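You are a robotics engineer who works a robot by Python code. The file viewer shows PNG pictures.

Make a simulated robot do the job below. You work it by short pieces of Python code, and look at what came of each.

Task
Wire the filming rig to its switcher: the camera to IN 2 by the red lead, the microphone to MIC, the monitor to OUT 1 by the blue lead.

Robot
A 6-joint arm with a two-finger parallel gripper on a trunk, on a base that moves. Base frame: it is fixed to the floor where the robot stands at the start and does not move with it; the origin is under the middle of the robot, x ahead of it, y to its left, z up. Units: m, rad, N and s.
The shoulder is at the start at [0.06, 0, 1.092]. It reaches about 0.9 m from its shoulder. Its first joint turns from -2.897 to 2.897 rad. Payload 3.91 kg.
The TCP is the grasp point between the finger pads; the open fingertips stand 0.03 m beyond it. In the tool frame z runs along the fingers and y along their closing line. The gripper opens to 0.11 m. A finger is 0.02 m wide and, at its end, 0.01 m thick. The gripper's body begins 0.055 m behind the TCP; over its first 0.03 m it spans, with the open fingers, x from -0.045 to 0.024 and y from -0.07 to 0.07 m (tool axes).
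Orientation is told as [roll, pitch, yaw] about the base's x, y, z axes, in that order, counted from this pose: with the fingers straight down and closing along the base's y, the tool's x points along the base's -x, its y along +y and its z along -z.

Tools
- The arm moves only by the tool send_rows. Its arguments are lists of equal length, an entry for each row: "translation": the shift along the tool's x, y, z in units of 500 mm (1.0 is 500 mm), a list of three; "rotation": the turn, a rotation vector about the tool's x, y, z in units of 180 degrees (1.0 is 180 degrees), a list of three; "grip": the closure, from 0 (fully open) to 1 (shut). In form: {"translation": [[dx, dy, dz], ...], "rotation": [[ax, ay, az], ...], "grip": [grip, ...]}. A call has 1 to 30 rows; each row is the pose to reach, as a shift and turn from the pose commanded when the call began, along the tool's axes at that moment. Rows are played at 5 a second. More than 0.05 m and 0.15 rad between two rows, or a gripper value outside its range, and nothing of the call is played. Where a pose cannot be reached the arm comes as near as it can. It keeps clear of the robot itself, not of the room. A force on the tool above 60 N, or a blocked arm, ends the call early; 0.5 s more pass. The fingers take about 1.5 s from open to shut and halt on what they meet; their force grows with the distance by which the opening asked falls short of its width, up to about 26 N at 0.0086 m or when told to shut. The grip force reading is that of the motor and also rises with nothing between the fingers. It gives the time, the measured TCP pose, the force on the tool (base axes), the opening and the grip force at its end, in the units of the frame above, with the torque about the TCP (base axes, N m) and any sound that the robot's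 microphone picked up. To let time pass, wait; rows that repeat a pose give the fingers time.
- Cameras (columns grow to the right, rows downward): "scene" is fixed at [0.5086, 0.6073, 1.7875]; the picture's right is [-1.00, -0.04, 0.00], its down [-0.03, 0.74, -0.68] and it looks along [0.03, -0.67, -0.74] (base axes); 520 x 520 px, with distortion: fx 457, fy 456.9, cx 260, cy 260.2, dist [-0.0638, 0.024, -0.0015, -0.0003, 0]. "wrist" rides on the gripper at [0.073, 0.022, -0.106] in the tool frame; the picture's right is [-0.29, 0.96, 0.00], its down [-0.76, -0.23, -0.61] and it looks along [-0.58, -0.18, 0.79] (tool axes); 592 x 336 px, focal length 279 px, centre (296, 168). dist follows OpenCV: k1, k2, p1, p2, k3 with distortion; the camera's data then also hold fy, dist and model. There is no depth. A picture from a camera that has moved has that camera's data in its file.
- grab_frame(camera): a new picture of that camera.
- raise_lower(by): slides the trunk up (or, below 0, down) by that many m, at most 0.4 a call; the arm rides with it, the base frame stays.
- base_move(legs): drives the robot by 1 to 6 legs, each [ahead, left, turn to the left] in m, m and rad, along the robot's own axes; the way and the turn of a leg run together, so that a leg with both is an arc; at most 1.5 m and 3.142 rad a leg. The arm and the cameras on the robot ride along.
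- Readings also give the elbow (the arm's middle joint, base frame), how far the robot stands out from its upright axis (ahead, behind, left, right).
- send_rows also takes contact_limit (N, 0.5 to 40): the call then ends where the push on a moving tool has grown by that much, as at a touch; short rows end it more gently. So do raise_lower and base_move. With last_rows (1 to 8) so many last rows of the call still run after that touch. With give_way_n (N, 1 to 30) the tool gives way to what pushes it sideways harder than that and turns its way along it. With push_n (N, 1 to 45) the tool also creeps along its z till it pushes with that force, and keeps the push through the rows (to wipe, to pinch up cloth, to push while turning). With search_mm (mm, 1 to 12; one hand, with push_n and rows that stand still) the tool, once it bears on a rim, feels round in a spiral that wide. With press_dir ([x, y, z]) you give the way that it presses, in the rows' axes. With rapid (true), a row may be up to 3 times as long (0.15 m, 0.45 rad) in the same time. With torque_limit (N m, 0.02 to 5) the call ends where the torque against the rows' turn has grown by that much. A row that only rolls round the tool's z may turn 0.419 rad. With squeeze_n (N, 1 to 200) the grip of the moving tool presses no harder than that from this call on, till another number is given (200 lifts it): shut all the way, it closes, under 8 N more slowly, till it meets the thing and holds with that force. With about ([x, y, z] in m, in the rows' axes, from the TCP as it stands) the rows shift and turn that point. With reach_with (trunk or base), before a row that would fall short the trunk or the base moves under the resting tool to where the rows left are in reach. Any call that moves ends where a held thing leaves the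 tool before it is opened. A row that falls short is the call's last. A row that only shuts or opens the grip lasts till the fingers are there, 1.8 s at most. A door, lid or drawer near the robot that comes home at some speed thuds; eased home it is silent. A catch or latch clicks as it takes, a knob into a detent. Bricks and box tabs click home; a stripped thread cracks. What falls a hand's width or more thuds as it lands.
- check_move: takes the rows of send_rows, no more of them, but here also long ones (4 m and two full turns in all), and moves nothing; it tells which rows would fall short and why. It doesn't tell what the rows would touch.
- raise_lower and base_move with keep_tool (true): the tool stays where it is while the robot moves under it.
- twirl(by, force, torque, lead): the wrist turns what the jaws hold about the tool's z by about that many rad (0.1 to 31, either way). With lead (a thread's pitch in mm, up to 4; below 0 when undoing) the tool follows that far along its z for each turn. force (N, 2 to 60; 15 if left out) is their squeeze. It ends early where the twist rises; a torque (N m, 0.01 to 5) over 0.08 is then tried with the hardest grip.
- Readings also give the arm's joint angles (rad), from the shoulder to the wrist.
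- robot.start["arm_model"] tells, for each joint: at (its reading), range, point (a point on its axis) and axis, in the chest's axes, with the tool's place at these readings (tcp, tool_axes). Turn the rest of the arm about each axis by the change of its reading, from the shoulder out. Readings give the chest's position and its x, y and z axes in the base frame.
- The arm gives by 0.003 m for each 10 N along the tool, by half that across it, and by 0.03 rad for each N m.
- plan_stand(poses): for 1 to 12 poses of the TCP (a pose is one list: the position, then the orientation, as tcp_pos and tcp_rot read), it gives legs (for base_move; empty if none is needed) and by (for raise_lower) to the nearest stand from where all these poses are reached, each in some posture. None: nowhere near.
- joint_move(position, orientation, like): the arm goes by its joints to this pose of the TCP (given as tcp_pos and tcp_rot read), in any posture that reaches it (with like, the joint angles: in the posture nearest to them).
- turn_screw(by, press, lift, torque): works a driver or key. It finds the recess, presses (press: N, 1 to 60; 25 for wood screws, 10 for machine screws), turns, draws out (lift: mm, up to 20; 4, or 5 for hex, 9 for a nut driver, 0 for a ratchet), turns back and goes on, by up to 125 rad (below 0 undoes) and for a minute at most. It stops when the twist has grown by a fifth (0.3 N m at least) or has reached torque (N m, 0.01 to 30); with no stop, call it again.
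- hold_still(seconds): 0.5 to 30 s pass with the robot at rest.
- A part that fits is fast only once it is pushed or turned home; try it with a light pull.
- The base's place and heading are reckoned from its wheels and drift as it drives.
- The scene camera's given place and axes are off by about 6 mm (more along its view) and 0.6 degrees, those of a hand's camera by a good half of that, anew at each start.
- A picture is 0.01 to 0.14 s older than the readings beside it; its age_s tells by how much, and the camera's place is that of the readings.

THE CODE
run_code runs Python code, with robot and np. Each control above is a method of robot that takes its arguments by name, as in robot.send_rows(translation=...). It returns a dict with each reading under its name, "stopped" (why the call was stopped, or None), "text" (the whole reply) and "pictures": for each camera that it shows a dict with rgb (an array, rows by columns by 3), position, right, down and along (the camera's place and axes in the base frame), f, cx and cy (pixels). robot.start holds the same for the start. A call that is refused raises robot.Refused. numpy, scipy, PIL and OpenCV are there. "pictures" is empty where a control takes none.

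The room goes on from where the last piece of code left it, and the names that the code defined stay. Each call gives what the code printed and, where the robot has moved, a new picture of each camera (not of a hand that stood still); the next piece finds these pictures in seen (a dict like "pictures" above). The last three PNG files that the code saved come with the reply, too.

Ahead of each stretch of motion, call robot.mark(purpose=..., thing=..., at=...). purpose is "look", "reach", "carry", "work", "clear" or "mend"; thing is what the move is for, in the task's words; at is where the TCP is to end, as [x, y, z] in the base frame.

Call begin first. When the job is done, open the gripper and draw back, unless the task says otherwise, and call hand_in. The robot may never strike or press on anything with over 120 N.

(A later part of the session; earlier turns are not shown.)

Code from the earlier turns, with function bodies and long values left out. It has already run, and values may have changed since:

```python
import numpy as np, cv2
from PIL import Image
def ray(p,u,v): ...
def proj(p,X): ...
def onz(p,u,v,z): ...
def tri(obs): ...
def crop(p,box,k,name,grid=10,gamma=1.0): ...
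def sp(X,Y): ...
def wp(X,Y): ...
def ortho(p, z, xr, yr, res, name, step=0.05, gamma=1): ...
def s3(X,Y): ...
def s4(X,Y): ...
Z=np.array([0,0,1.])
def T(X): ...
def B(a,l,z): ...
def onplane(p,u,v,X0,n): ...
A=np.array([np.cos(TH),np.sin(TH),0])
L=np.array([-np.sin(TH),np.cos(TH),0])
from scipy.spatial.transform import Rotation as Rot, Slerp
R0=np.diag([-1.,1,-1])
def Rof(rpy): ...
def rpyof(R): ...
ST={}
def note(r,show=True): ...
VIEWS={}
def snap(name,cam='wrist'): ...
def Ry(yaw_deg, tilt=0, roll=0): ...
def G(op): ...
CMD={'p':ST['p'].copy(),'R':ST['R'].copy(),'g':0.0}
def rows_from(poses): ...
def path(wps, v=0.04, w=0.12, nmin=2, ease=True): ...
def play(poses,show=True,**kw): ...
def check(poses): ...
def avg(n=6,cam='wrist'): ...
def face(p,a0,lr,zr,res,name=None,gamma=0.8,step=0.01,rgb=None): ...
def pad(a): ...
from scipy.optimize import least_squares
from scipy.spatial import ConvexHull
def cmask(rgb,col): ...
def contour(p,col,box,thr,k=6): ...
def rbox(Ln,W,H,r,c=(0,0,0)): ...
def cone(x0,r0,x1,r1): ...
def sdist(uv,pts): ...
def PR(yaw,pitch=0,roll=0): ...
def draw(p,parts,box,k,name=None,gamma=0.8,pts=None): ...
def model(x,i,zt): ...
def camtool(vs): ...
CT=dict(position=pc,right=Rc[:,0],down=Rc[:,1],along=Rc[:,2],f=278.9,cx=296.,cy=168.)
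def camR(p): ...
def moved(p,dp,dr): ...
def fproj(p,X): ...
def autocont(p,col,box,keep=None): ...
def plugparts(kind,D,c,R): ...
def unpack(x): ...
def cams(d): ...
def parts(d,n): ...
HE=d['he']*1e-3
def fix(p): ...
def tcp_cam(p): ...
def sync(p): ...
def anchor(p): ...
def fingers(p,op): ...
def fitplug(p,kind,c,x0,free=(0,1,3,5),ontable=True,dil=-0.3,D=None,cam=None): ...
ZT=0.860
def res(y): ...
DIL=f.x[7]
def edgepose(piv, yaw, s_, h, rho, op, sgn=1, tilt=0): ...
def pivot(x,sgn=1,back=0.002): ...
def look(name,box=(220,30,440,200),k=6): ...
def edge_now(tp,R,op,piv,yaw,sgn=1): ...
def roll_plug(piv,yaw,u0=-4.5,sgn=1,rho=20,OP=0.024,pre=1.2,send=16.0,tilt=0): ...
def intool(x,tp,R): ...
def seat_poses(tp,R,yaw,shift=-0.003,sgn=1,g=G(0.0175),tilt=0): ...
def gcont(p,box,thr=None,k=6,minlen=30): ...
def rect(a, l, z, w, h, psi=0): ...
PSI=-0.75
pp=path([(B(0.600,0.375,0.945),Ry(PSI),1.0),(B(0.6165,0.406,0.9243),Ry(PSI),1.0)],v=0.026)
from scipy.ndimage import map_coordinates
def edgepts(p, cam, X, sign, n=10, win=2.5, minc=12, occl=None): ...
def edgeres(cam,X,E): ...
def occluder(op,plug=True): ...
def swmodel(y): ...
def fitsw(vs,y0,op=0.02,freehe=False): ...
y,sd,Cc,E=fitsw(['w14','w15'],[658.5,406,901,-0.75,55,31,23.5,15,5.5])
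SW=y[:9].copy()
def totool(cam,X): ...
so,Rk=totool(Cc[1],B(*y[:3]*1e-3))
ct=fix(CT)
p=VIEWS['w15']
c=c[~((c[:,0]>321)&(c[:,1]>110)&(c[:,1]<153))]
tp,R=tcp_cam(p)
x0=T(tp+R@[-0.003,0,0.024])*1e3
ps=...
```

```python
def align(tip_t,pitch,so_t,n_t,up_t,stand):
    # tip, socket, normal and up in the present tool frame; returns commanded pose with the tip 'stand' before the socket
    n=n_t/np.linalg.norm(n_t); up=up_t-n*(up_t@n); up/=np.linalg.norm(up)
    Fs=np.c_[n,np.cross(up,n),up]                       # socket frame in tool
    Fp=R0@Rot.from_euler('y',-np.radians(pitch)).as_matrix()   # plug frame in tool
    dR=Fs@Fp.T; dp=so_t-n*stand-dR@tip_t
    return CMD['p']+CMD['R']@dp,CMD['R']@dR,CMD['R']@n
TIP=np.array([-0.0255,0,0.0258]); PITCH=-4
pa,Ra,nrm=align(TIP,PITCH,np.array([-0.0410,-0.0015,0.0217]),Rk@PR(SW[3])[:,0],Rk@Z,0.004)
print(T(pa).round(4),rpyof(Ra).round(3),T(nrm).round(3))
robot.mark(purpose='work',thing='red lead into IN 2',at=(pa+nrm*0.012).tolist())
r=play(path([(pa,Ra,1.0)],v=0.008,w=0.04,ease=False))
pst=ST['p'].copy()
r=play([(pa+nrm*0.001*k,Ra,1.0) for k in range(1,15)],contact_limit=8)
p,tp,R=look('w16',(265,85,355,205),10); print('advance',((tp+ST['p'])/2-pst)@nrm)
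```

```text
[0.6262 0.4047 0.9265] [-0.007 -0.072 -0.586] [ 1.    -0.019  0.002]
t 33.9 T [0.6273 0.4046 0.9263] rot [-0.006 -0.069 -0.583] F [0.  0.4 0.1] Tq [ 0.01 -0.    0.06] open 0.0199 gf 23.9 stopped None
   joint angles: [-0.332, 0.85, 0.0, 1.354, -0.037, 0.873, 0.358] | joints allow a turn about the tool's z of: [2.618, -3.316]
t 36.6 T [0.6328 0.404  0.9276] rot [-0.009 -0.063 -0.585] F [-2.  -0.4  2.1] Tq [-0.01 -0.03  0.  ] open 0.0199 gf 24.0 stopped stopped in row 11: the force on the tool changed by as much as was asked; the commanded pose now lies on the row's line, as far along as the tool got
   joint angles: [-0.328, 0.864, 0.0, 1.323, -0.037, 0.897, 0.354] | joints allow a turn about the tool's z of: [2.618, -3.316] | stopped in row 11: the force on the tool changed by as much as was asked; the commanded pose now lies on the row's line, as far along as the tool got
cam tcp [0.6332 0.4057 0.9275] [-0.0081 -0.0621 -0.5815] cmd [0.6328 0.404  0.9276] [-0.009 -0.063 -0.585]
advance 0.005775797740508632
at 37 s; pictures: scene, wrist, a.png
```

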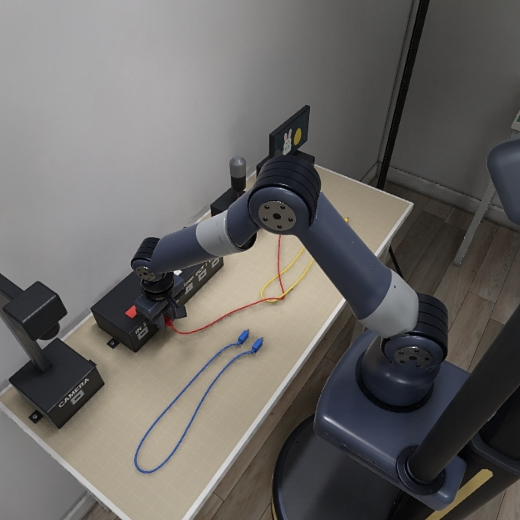

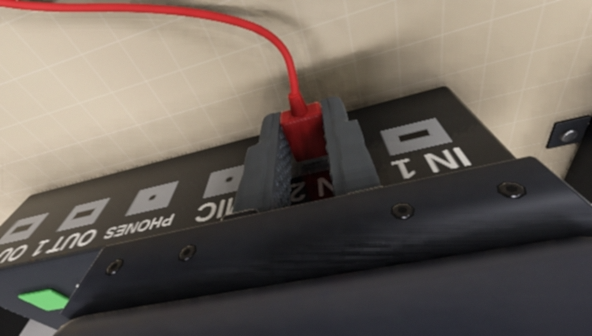

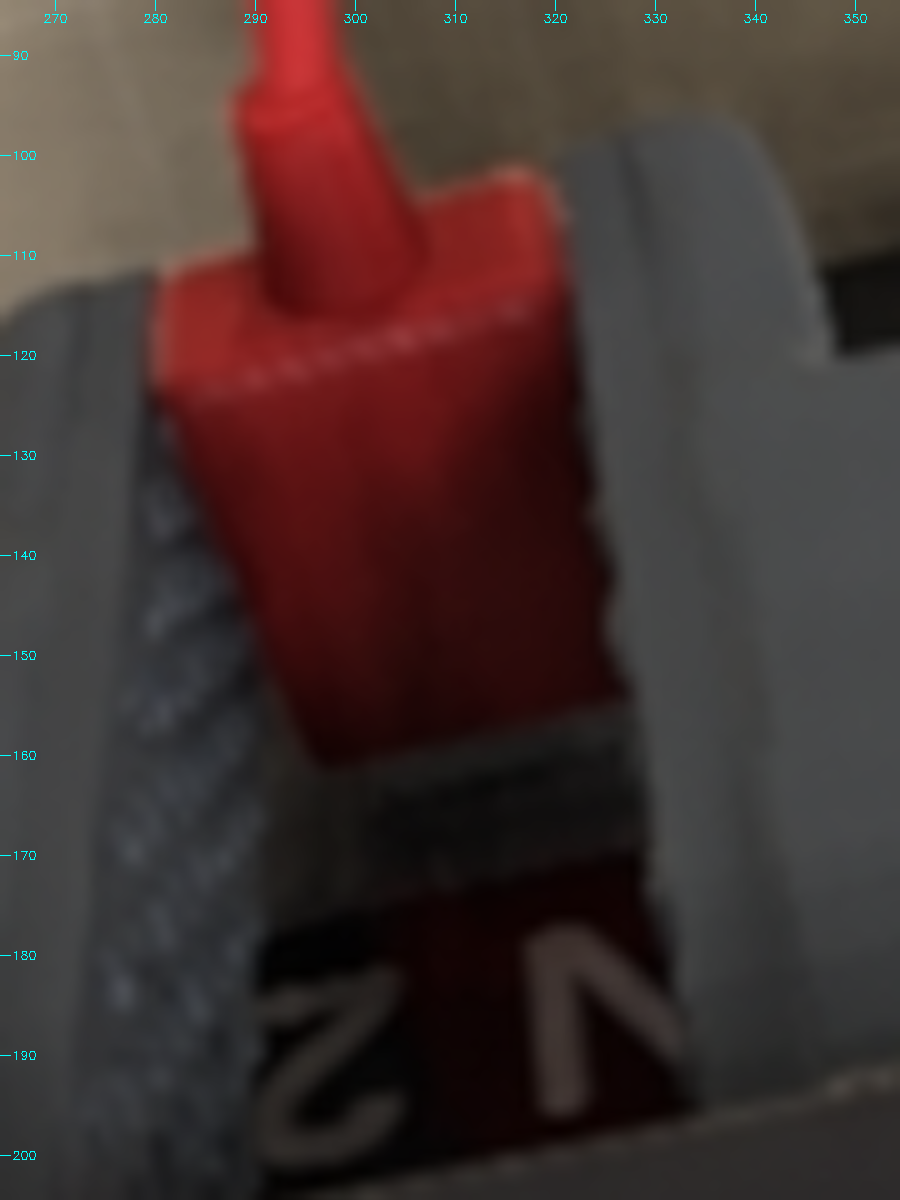

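```python
y,sd,Cc,E=fitsw(['w14','w15','w16'],SW,freehe=True)
print(y.round(2)); print(sd.round(2))
HE0=HE.copy()
def totool(cam,X,he=None):
    he=HE if he is None else he
    ct=moved(CT,he[:3],he[3:]); Rk=camR(ct)@camR(cam).T
    return (np.atleast_2d(X)-cam['position'])@Rk.T+ct['position'],Rk
for cam in Cc[1:]:
    so,Rk=totool(cam,B(*y[:3]*1e-3),HE+y[-6:]*1e-3); print('socket in tool',(so*1e3).round(2),'normal',(Rk@PR(y[3])[:,0]).round(4),'up',(Rk@Z).round(4))
draw(Cc[2],[X for X,_ in swmodel(y)],(265,125,355,205),12,'a.png',gamma=0.45);
```

```text
[ 6.5679e+02  4.0470e+02  9.0365e+02 -6.8000e-01  5.4260e+01  3.0960e+01
  2.3160e+01  1.5060e+01  4.8600e+00 -1.8000e-01 -9.0000e-02  4.1000e-01
  5.3000e-01 -8.4000e-01  6.7000e-01  2.2000e-01  7.8000e-01 -4.4000e-01
 -5.0000e-02  9.7000e-01 -3.0000e-01 -2.5000e-01 -7.0000e-01  7.0000e-02
 -4.8000e-01  1.2000e-01 -7.0000e-02  8.9000e-01 -0.0000e+00  4.0000e-02
  2.0000e-02  6.8000e-01  5.4000e-01  1.5200e+00]
[1.14 0.69 1.29 0.12 0.33 0.24 0.24 0.21 0.17 0.08 0.58 0.43 0.4  1.32
 1.17 0.89 0.43 0.4  0.36 1.33 1.05 0.89 0.44 0.4  0.37 1.31 1.06 0.87
 0.5  0.6  1.   2.08 1.44 1.61]
socket in tool [[-40.3   -1.18  20.72]] normal [-1.     -0.007  -0.0023] up [ 0.0023  0.0059 -1.    ]
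socket in tool [[-22.49   0.09  25.72]] normal [-0.9981  0.0036  0.0621] up [-0.0621 -0.0075 -0.998 ]
at 37 s; pictures: _t.png, a.png
```

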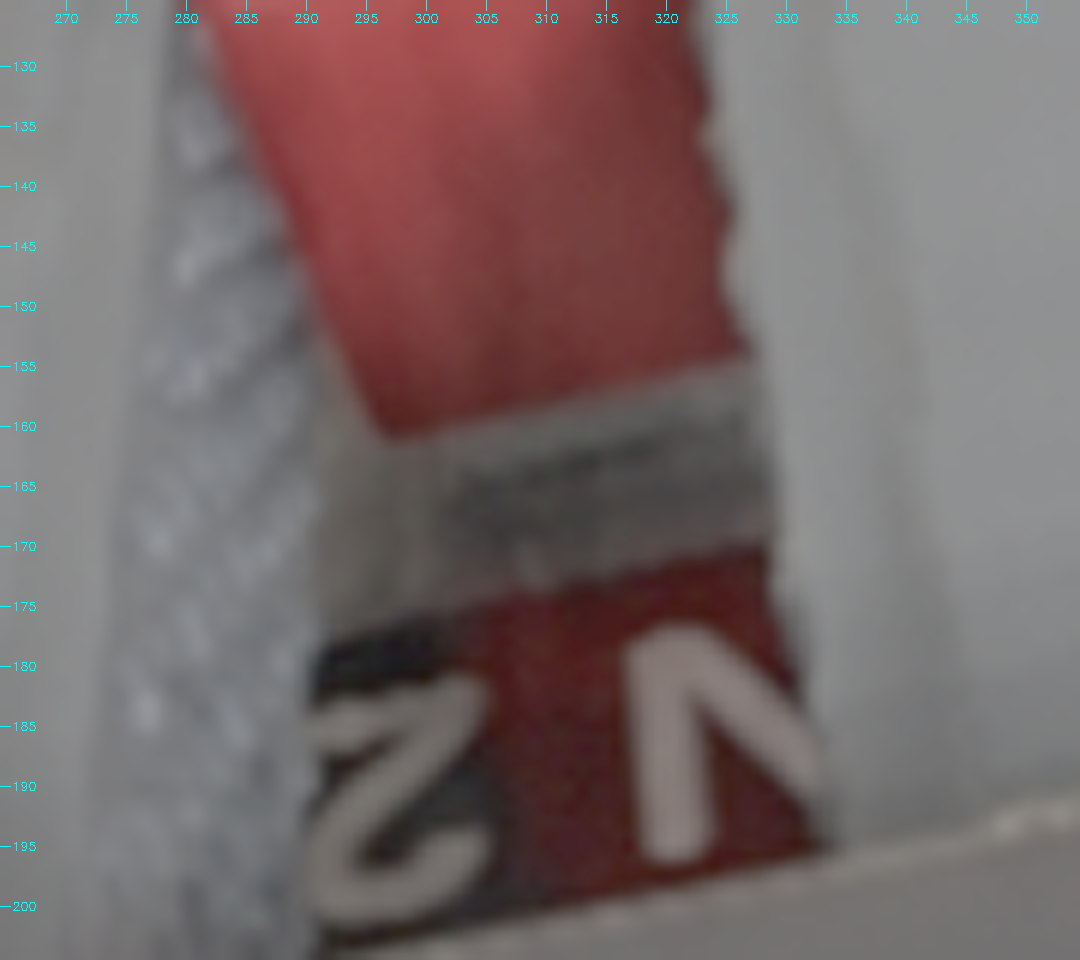

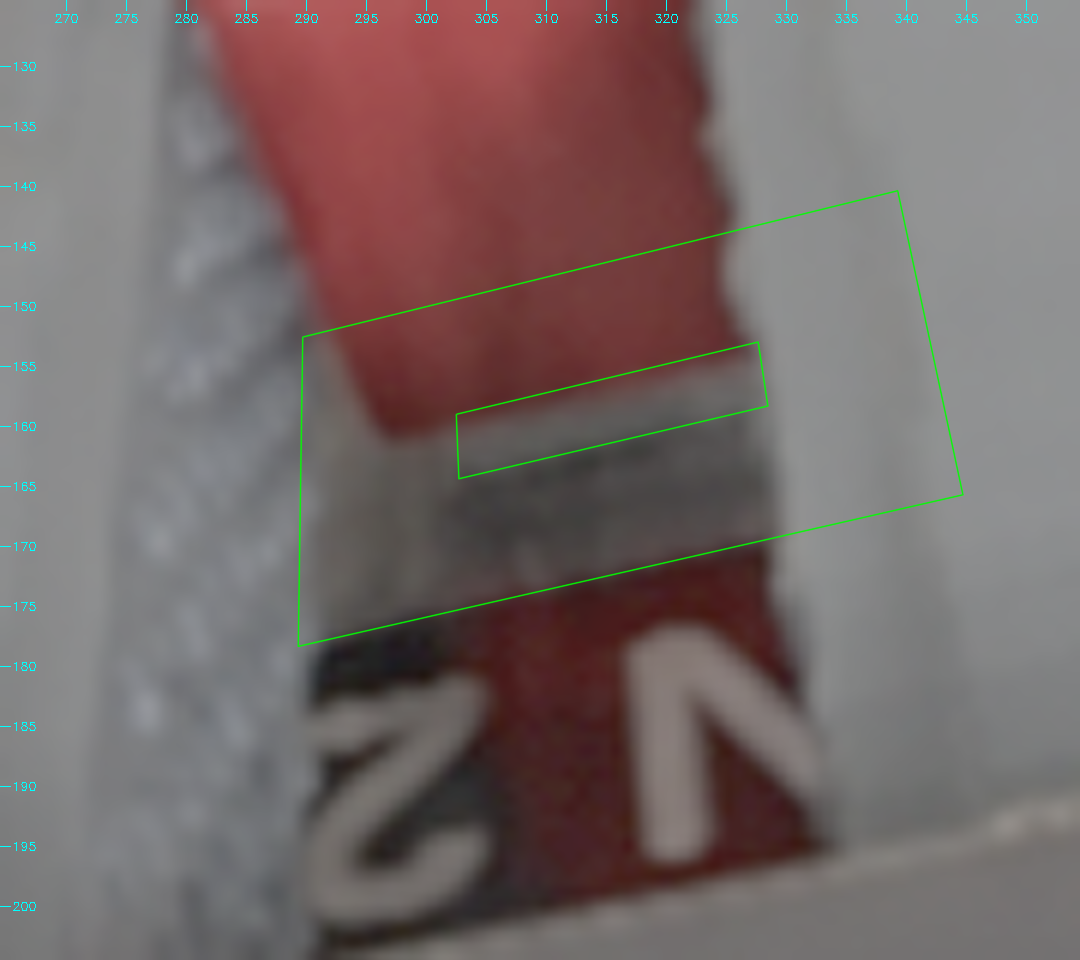

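```python
SW=y[:9].copy()
nrm=PR(SW[3])[:,0]; pst=ST['p'].copy(); p0=CMD['p'].copy(); Rr=CMD['R'].copy()
r=play([(p0+Z*0.0005,Rr,1.0)]*7,push_n=18,press_dir=(Rr.T@nrm).tolist())
print(r['text'])
p,tp,R=look('w17',None); print('advance',(ST['p']-pst)@nrm)
crop(p,(255,85,365,205),10,'a.png',gamma=0.5);
```

```text
t 38.2 T [0.6378 0.4037 0.9274] rot [-0.008 -0.053 -0.581] F [-16.5  -0.7   1.8] Tq [-0.01  0.22  0.  ] open 0.0199 gf 24.1 stopped None
   mean force: [-9.25, 6.55, 2.94] | joint angles: [-0.321, 0.881, 0.0, 1.29, -0.028, 0.922, 0.339] | joints allow a turn about the tool's z of: [2.618, -3.316] | heard: snap
clock: 38.2
tcp_pos: [0.7548, -0.0022, 0.9274]
tcp_rot: [-0.008, -0.053, -0.581]
contact_force: [-14.3, 8.3, 1.8]
mean force: [-9.25, 6.55, 2.94]
ft_torque: [0.11, 0.19, 0.0]
opening: 0.0199
grasp_force: 24.1
joint angles: [-0.321, 0.881, 0.0, 1.29, -0.028, 0.922, 0.339]
elbow: [0.4914, 0.0712, 1.3492]
joints allow a turn about the tool's z of: [2.618, -3.316]
trunk travel left (down, up): [-0.532, 0.058]
robot x, y, heading: [0.1924, 0.1678, -0.575]
stands out: [0.609, 0.296, 0.296, 0.296]
chest position: [0.1905, 0.1713, 1.0913]
chest axes: [[0.8363, -0.5483, 0.0005], [0.5483, 0.8363, -0.0008], [0.0001, 0.0009, 1.0]]
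heard: snap
cam tcp [0.6367 0.4053 0.9288] [-0.0053 -0.0524 -0.5792] cmd [0.6378 0.4037 0.9274] [-0.008 -0.053 -0.581]
advance 0.004934921638493048
at 38 s; pictures: scene, wrist, a.png
```

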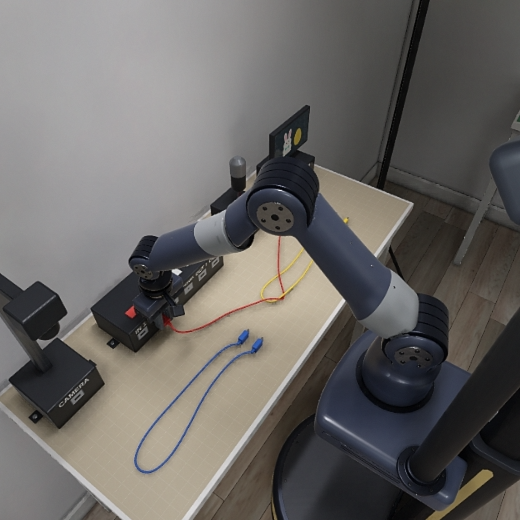

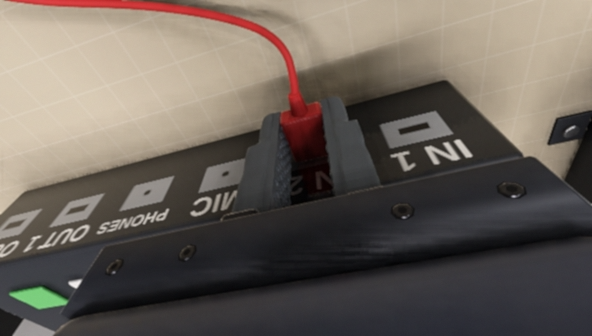

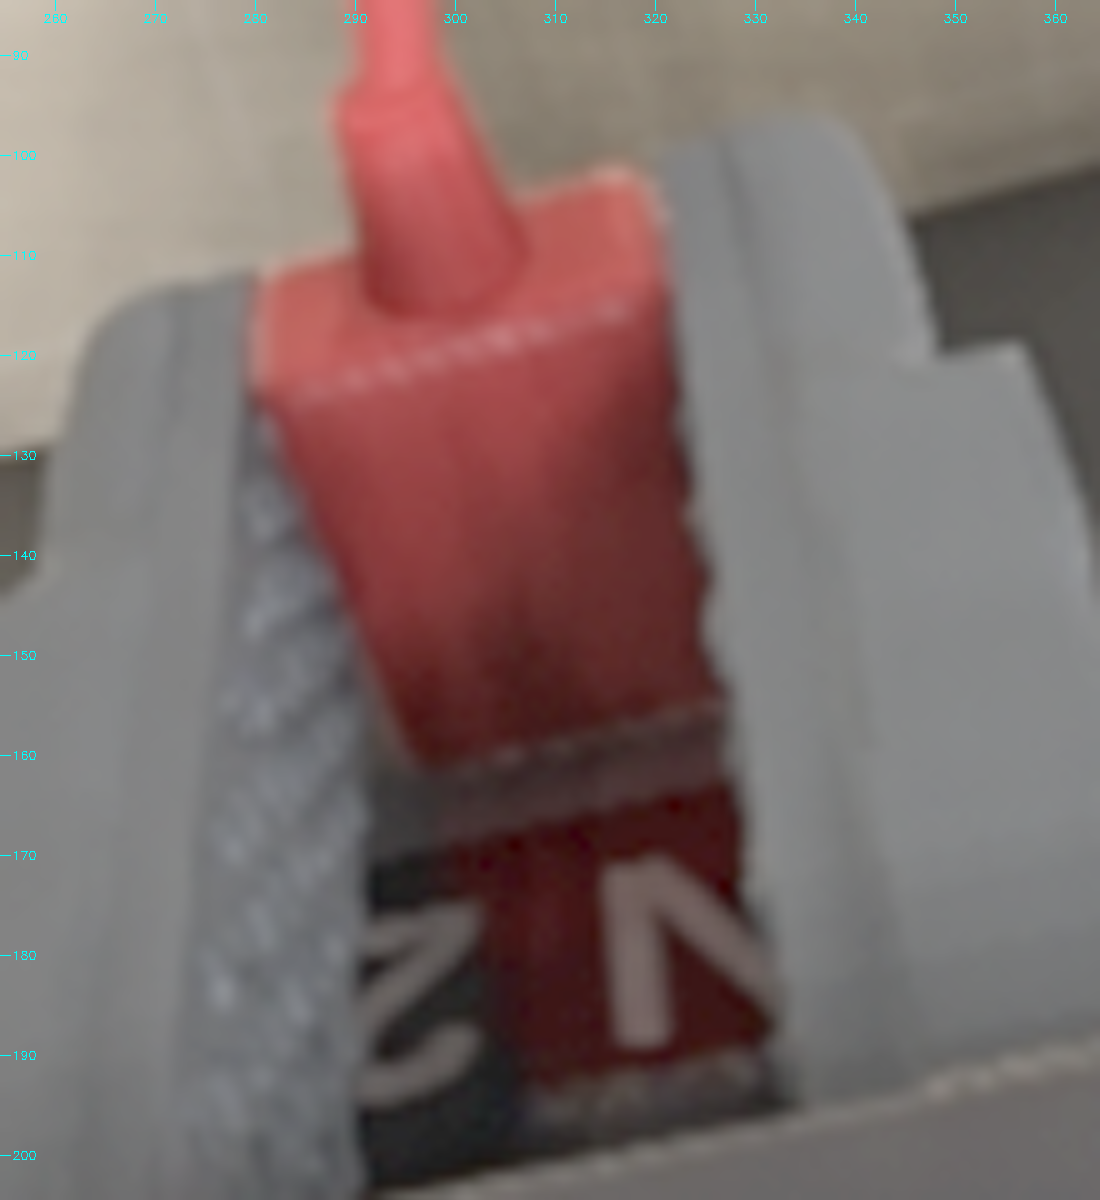

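```python
robot.mark(purpose='work',thing='red lead in IN 2, light pull',at=(ST['p']-nrm*0.001).tolist())
p0=CMD['p'].copy(); Rr=CMD['R'].copy(); phome=ST['p'].copy()
r=play([(p0-nrm*0.0015,Rr,1.0),(p0-nrm*0.003,Rr,1.0)])
print('along',np.array(r['contact_force'])@nrm,(ST['p']-phome)@nrm)
if np.array(r['contact_force'])@nrm<2:
    p0=CMD['p'].copy()
    r=play([(p0-nrm*0.0005*k,Rr,1.0) for k in range(1,7)],contact_limit=float(3.5-np.array(r['contact_force'])@nrm))
    print('along',np.array(r['contact_force'])@nrm,(ST['p']-phome)@nrm)
p,tp,R=look('w18',None)
crop(p,(255,85,365,205),10,'a.png',gamma=0.5);
```

```text
t 38.8 T [0.6376 0.4037 0.9272] rot [-0.005 -0.061 -0.581] F [-10.1   2.    2.8] Tq [0.04 0.13 0.12] open 0.0199 gf 23.8 stopped None
   joint angles: [-0.323, 0.876, 0.0, 1.3, -0.03, 0.909, 0.34] | joints allow a turn about the tool's z of: [2.618, -3.316]
along -10.079204880641065 -0.00022211669101725528
t 40.2 T [0.6374 0.4037 0.9271] rot [-0.005 -0.068 -0.584] F [-2.8  0.3  2.5] Tq [-0.   -0.04  0.02] open 0.0199 gf 24.5 stopped None
   joint angles: [-0.325, 0.873, 0.0, 1.307, -0.033, 0.899, 0.347] | joints allow a turn about the tool's z of: [2.618, -3.316]
along -2.7716754799550576 -0.00036054102642306304
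cam tcp [0.6373 0.4044 0.9281] [-0.0051 -0.0674 -0.5828] cmd [0.6318 0.4038 0.9274] [-0.008 -0.053 -0.581]
at 40 s; pictures: scene, wrist, a.png
```

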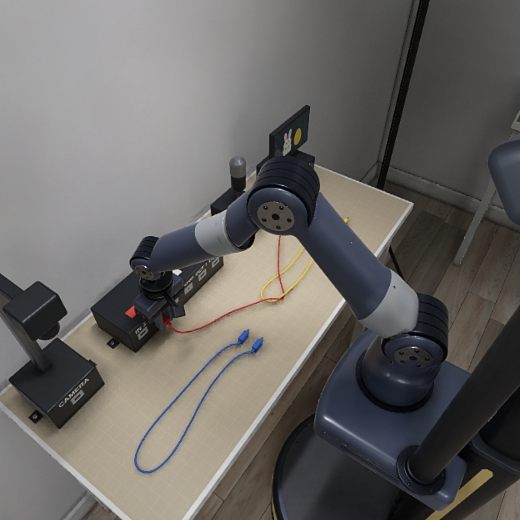

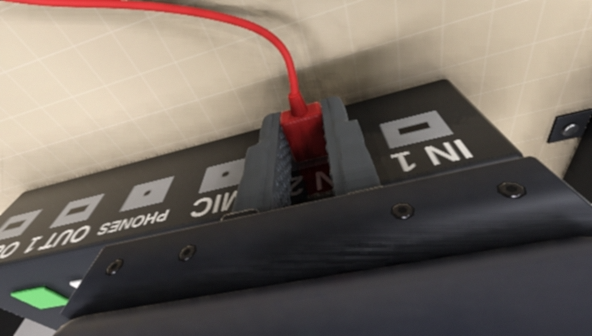

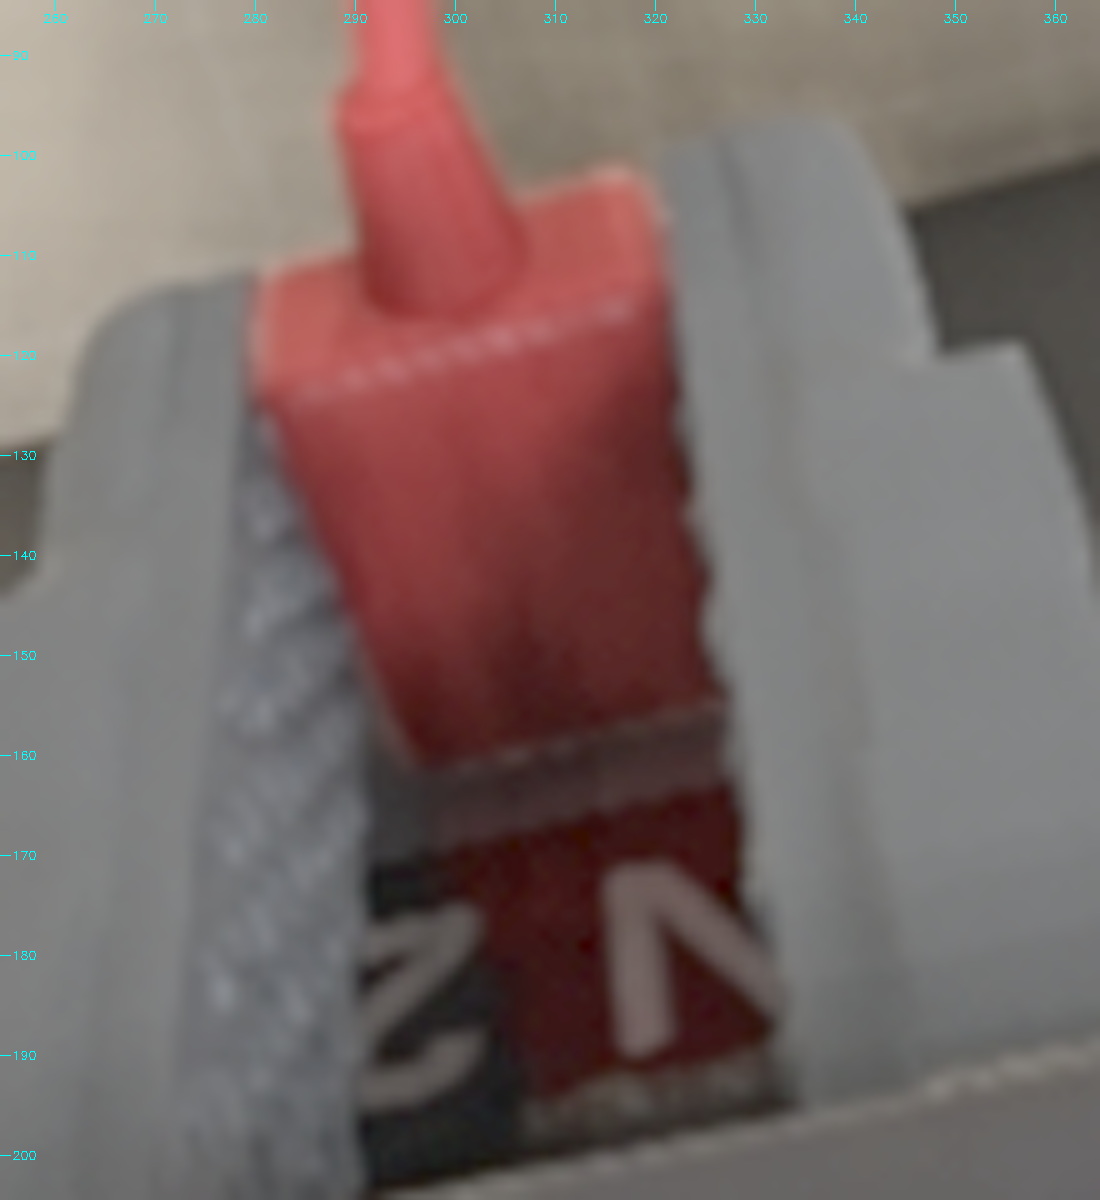

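```python
p0=CMD['p'].copy()
r=play([(p0-nrm*0.0013-Z*0.0004,Rr,1.0),(p0-nrm*0.0027-Z*0.0006,Rr,1.0)])
print('along',np.array(r['contact_force'])@nrm,(ST['p']-phome)@nrm)
p,tp,R=look('w19',None)
a=np.hstack([crop(VIEWS[k],(275,135,345,205),9,'_t.png',gamma=0.5) for k in('w17','w19')]); Image.fromarray(a).save('a.png')
sc=avg(6,'scene'); crop(sc,(130,190,360,370),5,'b.png');
```

```text
t 40.9 T [0.6373 0.4037 0.9269] rot [-0.004 -0.078 -0.585] F [ 4.1 -0.6  1. ] Tq [ 0.   -0.13 -0.03] open 0.0199 gf 24.5 stopped None
   joint angles: [-0.325, 0.866, 0.0, 1.318, -0.037, 0.885, 0.351] | joints allow a turn about the tool's z of: [2.618, -3.316]
along 4.1559188340123 -0.0004989653618287781
cam tcp [0.6373 0.4044 0.9274] [-0.003  -0.0761 -0.5817] cmd [0.6291 0.4038 0.9268] [-0.008 -0.053 -0.581]
at 41 s; pictures: scene, wrist, _t.png, a.png, b.png
```

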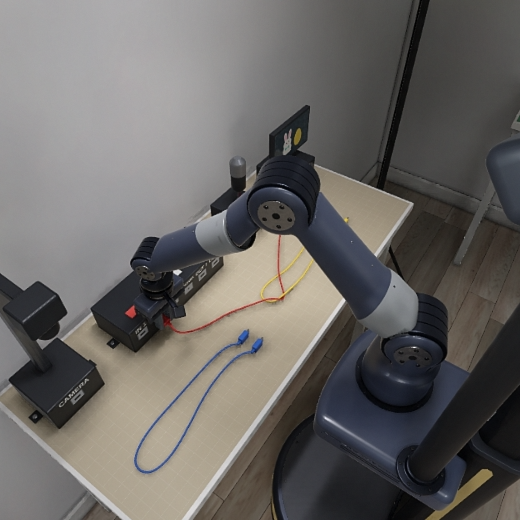

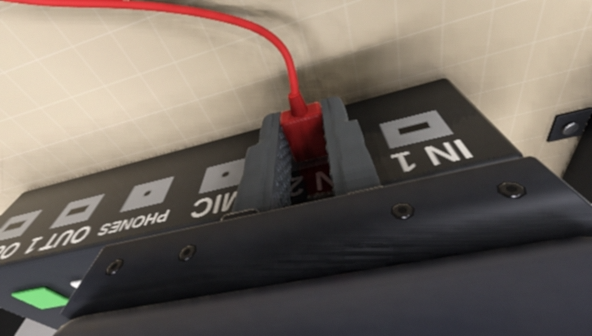

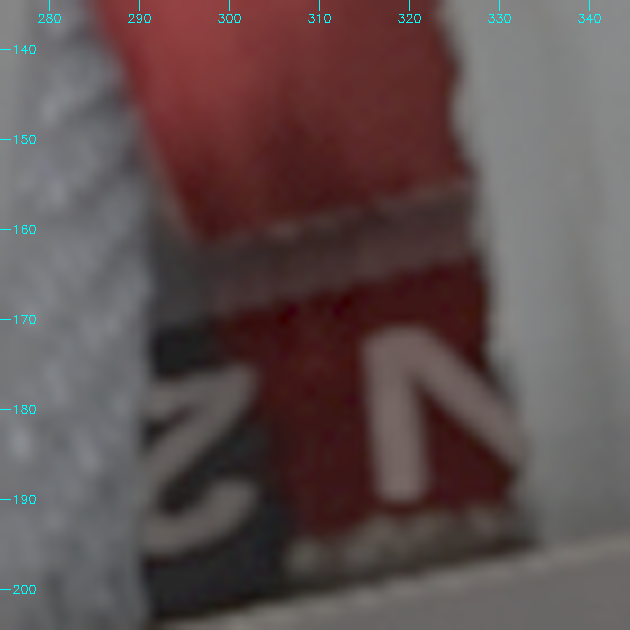

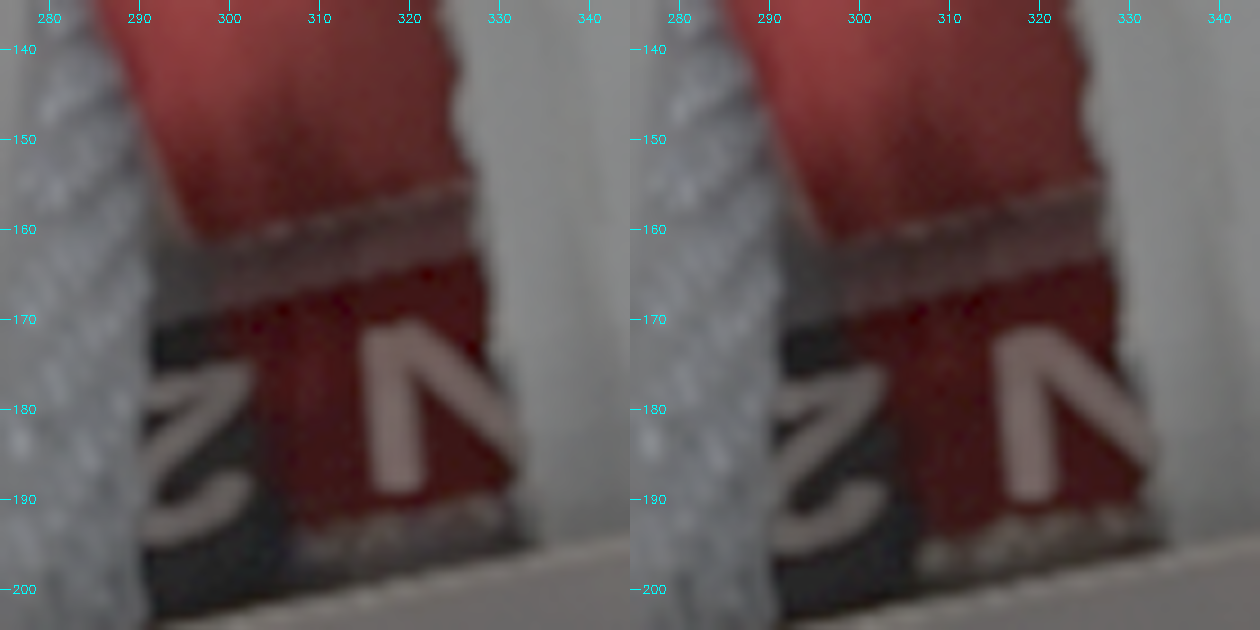

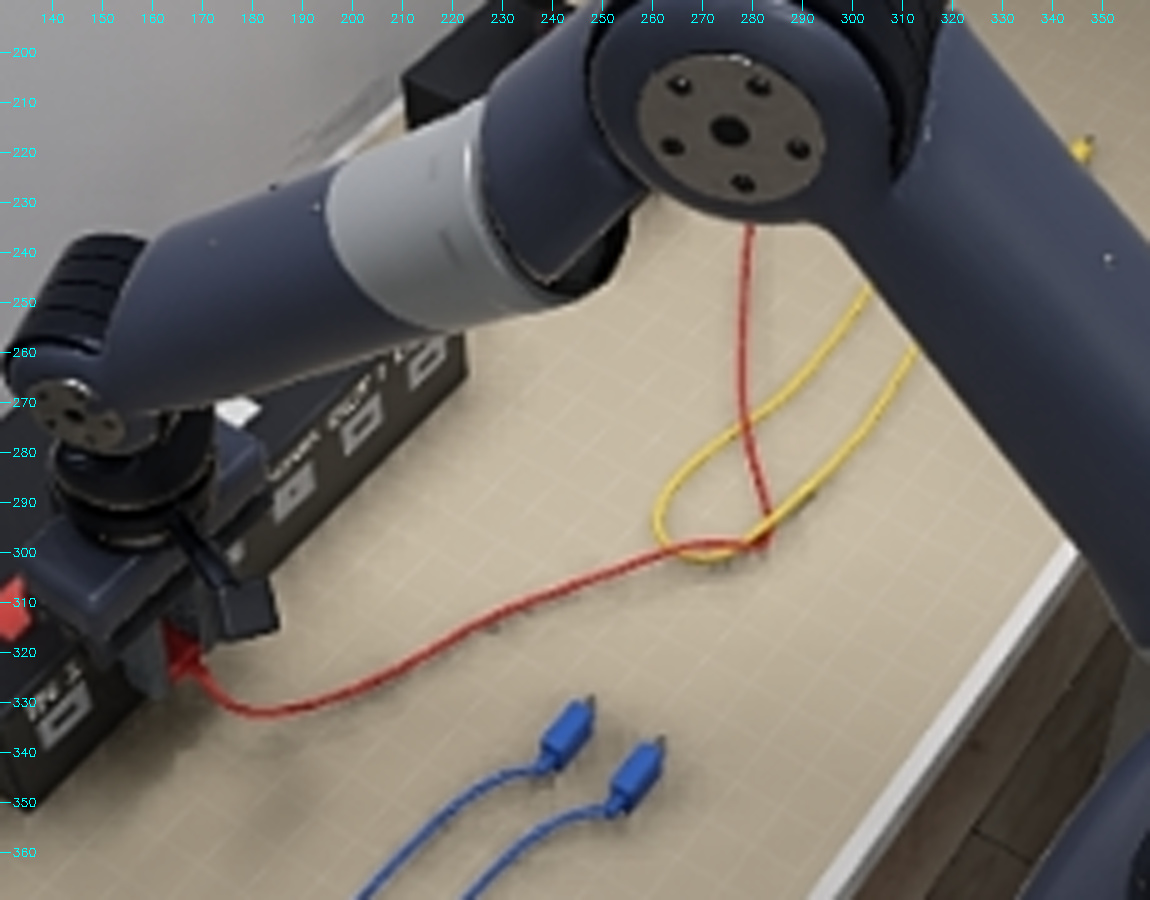

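```python
HOME={'IN2':((tp+ST['p'])/2,R.copy())}
p0=CMD['p'].copy()
robot.mark(purpose='clear',thing='red lead in IN 2',at=(ST['p']+Z*0.045-nrm*0.015).tolist())
r=play([(p0+nrm*0.0015,Rr,G(0.036))])
p,tp,R=look('w20',None); anchor(p)
print(r['opening'])
x_r1=np.array([623.3,-110.3,870,-58,0,0.]); piv=pivot(x_r1,back=0.003)
ph,Rh,_=edgepose(piv,-58,-8,62,20,0.024)
pp=path([(CMD['p']+Z*0.035-nrm*0.008,CMD['R'],G(0.036)),(B(0.585,0.30,0.995),Ry(-10,2,2),G(0.034)),(B(0.565,0.03,0.99),Ry(-45,0,14),G(0.024)),(ph,Rh,G(0.024))],v=0.04)
check(pp); print(len(pp),T(ph))
robot.mark(purpose='reach',thing='red lead',at=(ph-Z*0.04).tolist())
r=play(pp)
p,tp,R=look('w21',(220,10,440,180))
```

```text
t 41.6 T [0.6387 0.4048 0.9263] rot [-0.011 -0.069 -0.585] F [-1.   0.4  0.1] Tq [ 0.   -0.02 -0.02] open 0.036 gf 0.1 stopped None
   joint angles: [-0.326, 0.873, 0.0, 1.309, -0.04, 0.897, 0.354] | joints allow a turn about the tool's z of: [2.618, -3.316]
cam tcp [0.6374 0.4058 0.926 ] [-0.0087 -0.0679 -0.583 ] cmd [0.6306 0.4038 0.9268] [-0.008 -0.053 -0.581]
0.036
every row is in reach
17 [ 0.60118174 -0.12058349  0.94591553]
t 46.2 T [ 0.6008 -0.1223  0.9439] rot [ 3.500e-01 -1.000e-03 -1.581e+00] F [-0.8 -0.1  0.1] Tq [ 0.02  0.02 -0.03] open 0.0237 gf 0.1 stopped None
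   joint angles: [0.764, 0.997, 0.0, 1.038, 0.393, 1.054, 0.049] | joints allow a turn about the tool's z of: [2.967, -2.967]
cam tcp [ 0.602  -0.1202  0.9446] [ 3.4960e-01  5.0000e-04 -1.5787e+00] cmd [ 0.6012 -0.1206  0.9459] [ 0.3491  0.     -1.5795]
at 46 s; pictures: scene, wrist, a.png
```

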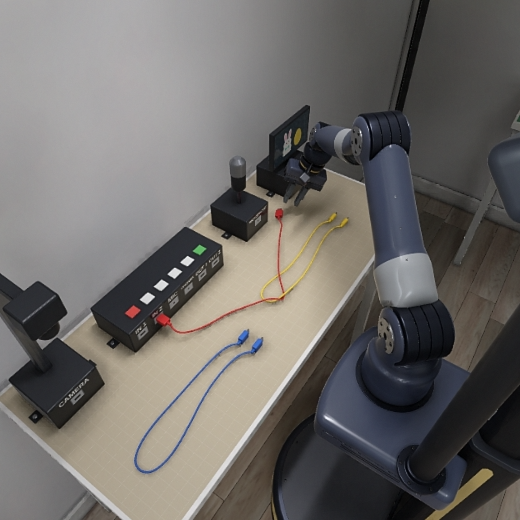

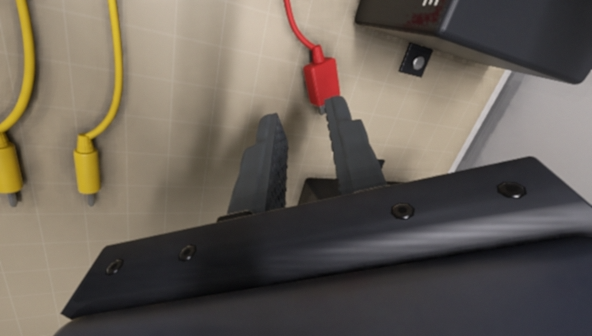

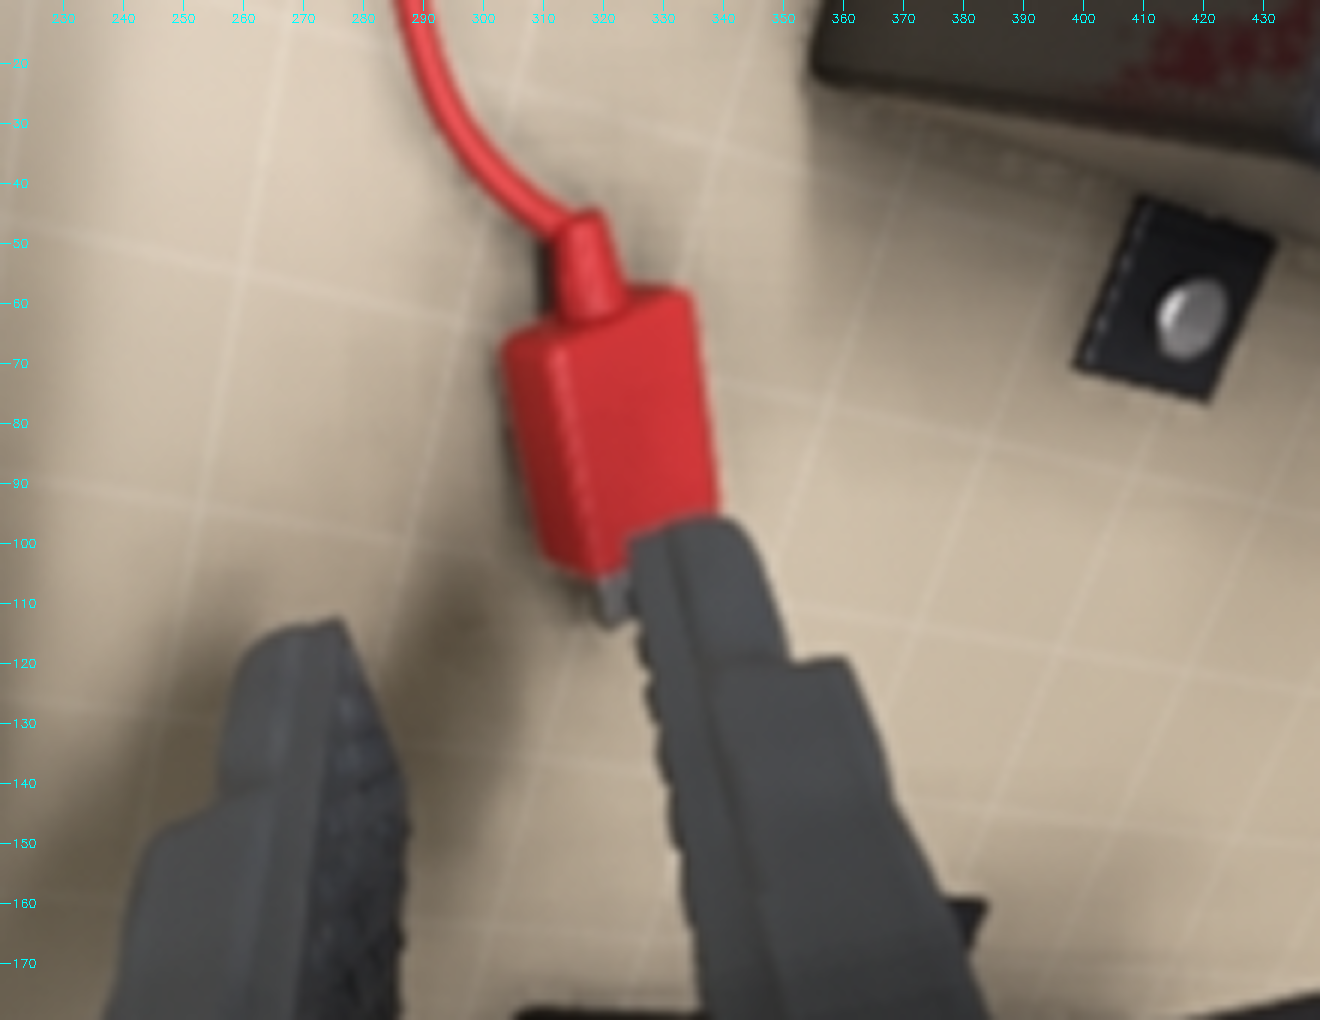

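```python
c=autocont(p,'red',(298,50,345,110)); c=c[~((c[:,0]>322)&(c[:,1]>93))]
for r0 in(-90,-60):
    x,ps,e=fitplug(p,'flat',c,[637,-102,0,-55,0,r0],free=(0,1,3,4,5),dil=DIL); print(x.round(1),e)
x2,ps2,e=fitplug(p,'flat',c,[637,-102,0,-55,0,-90],free=(0,1,3),dil=DIL); print(x2.round(1),e)
cam=fix(p)
cb=onz(cam,355,22.5,ZT); print('mic box corner',T(cb))
for uv in[(445,38),(500,58),(585,80)]: print(T(onplane(cam,*uv,cb,L)).round(4))
ct=fix(CT)
for uv in[(531,156),(104,246),(62,315)]: print('body',(onplane(ct,*uv,np.array([0.024,0,0]),np.array([1.,0,0]))*1e3).round(1))
crop(p,(340,0,592,110),5,'b.png',gamma=0.5)
draw(cam,ps,(285,35,365,125),11,'a.png',pts=c);
```

```text
[ 638.8 -100.5  867.8  -61.6   -0.  -104.8] 0.169228708827316
[ 637.9 -100.4  869.9  -63.5    5.5  -66.1] 0.23241181235800623
[ 639.6 -100.9  866.   -61.5    0.   -90. ] 0.2663368308813544
mic box corner [ 0.65517185 -0.05964969  0.86      ]
[ 0.6617 -0.0596  0.9348]
[ 0.7149 -0.0596  0.9268]
[ 0.751  -0.0596  0.953 ]
body [ 24.   53.8 -56.8]
body [ 24.  -52.4 -56.9]
body [ 24.  -51.3 -75.6]
at 46 s; pictures: b.png, _t.png, a.png
```

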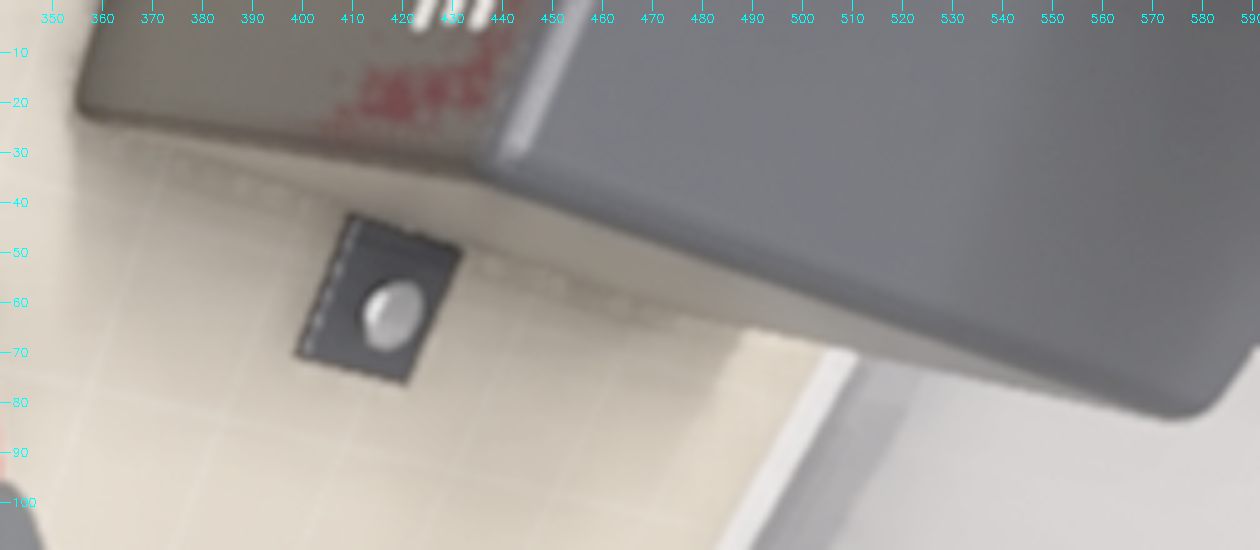

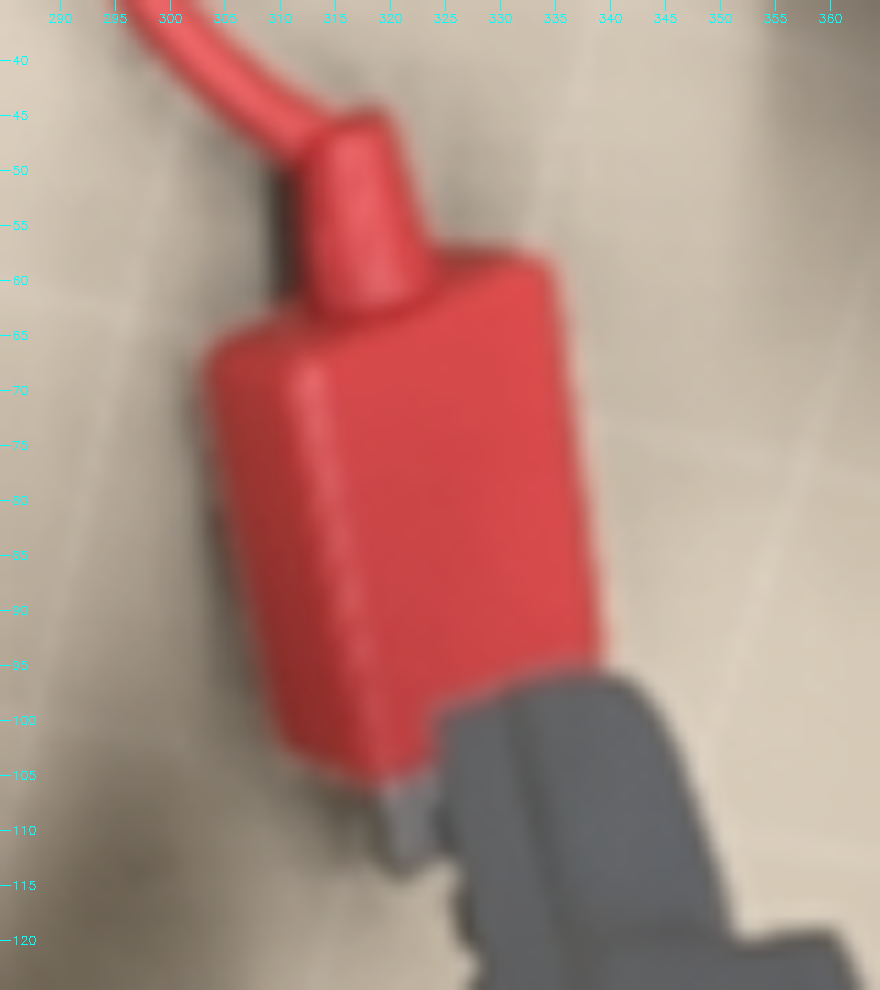

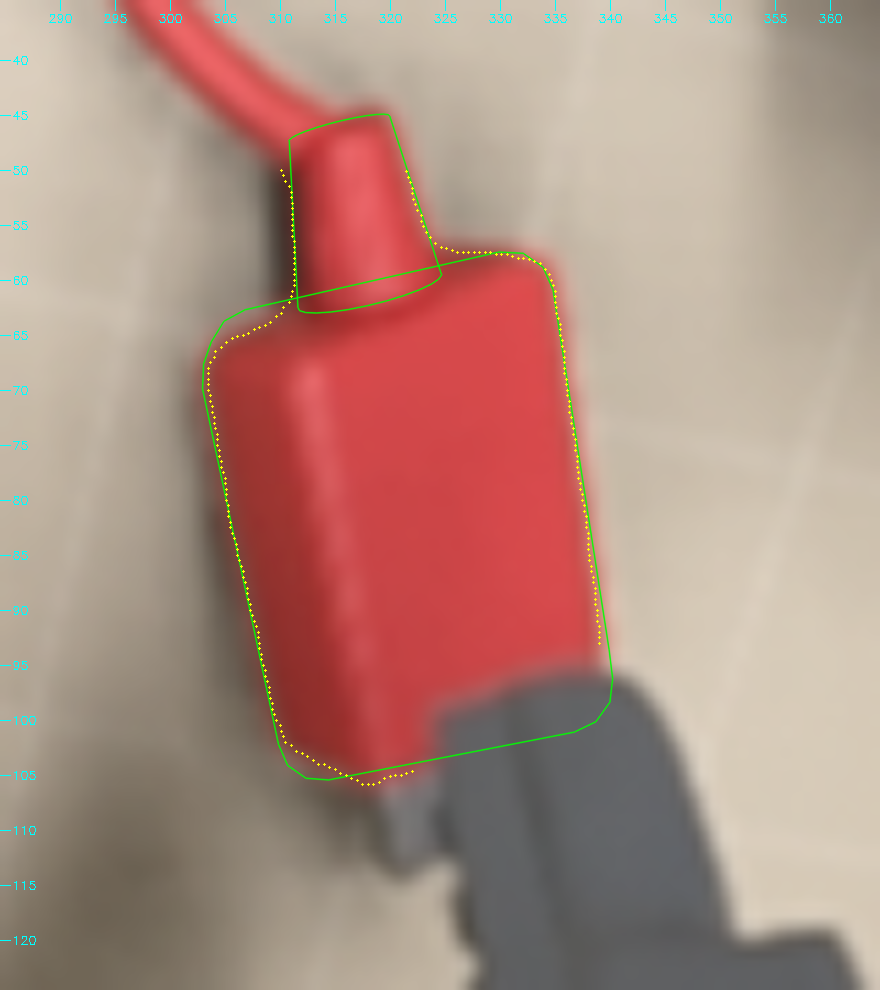

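```python
print('box top',T(onplane(cam,440,36,B(0.6545,0,0),A)).round(4),T(onplane(cam,452,2,B(0.6545,0,0),A)).round(4))
x=np.array([639,-100.6,867.8,-61.6,0,-104.8]); anchor(p)
Rg=Ry(x[3]); pg=B(x[0]*1e-3,x[1]*1e-3,ZT)+Rg[:,0]*0.003+Z*(0.030+0.0055)
pp=path([(pg+Z*0.022-Rg[:,1]*0.004,Ry(x[3],0,5),G(0.036)),(pg,Rg,G(0.036))],v=0.016,w=0.09)
print(len(pp))
robot.mark(purpose='reach',thing='red lead',at=pg.tolist())
r=play(pp)
p,tp,R=look('w22',(240,70,380,190),9)
```

```text
box top [ 0.6545 -0.0599  0.9388] [ 0.6545 -0.0464  0.9373]
6
t 47.9 T [ 0.6372 -0.0992  0.8965] rot [ 0.004  0.008 -1.643] F [-0.8 -0.6  0.3] Tq [-0.04 -0.   -0.01] open 0.0358 gf 0.0 stopped None
   joint angles: [0.586, 1.147, 0.0, 0.853, 0.007, 1.145, 0.475] | joints allow a turn about the tool's z of: [2.443, -3.491]
cam tcp [ 0.6369 -0.0974  0.8947] [ 0.0019  0.0084 -1.641 ] cmd [ 0.6376 -0.098   0.8955] [ 0.      0.     -1.6424]
at 48 s; pictures: scene, wrist, a.png
```

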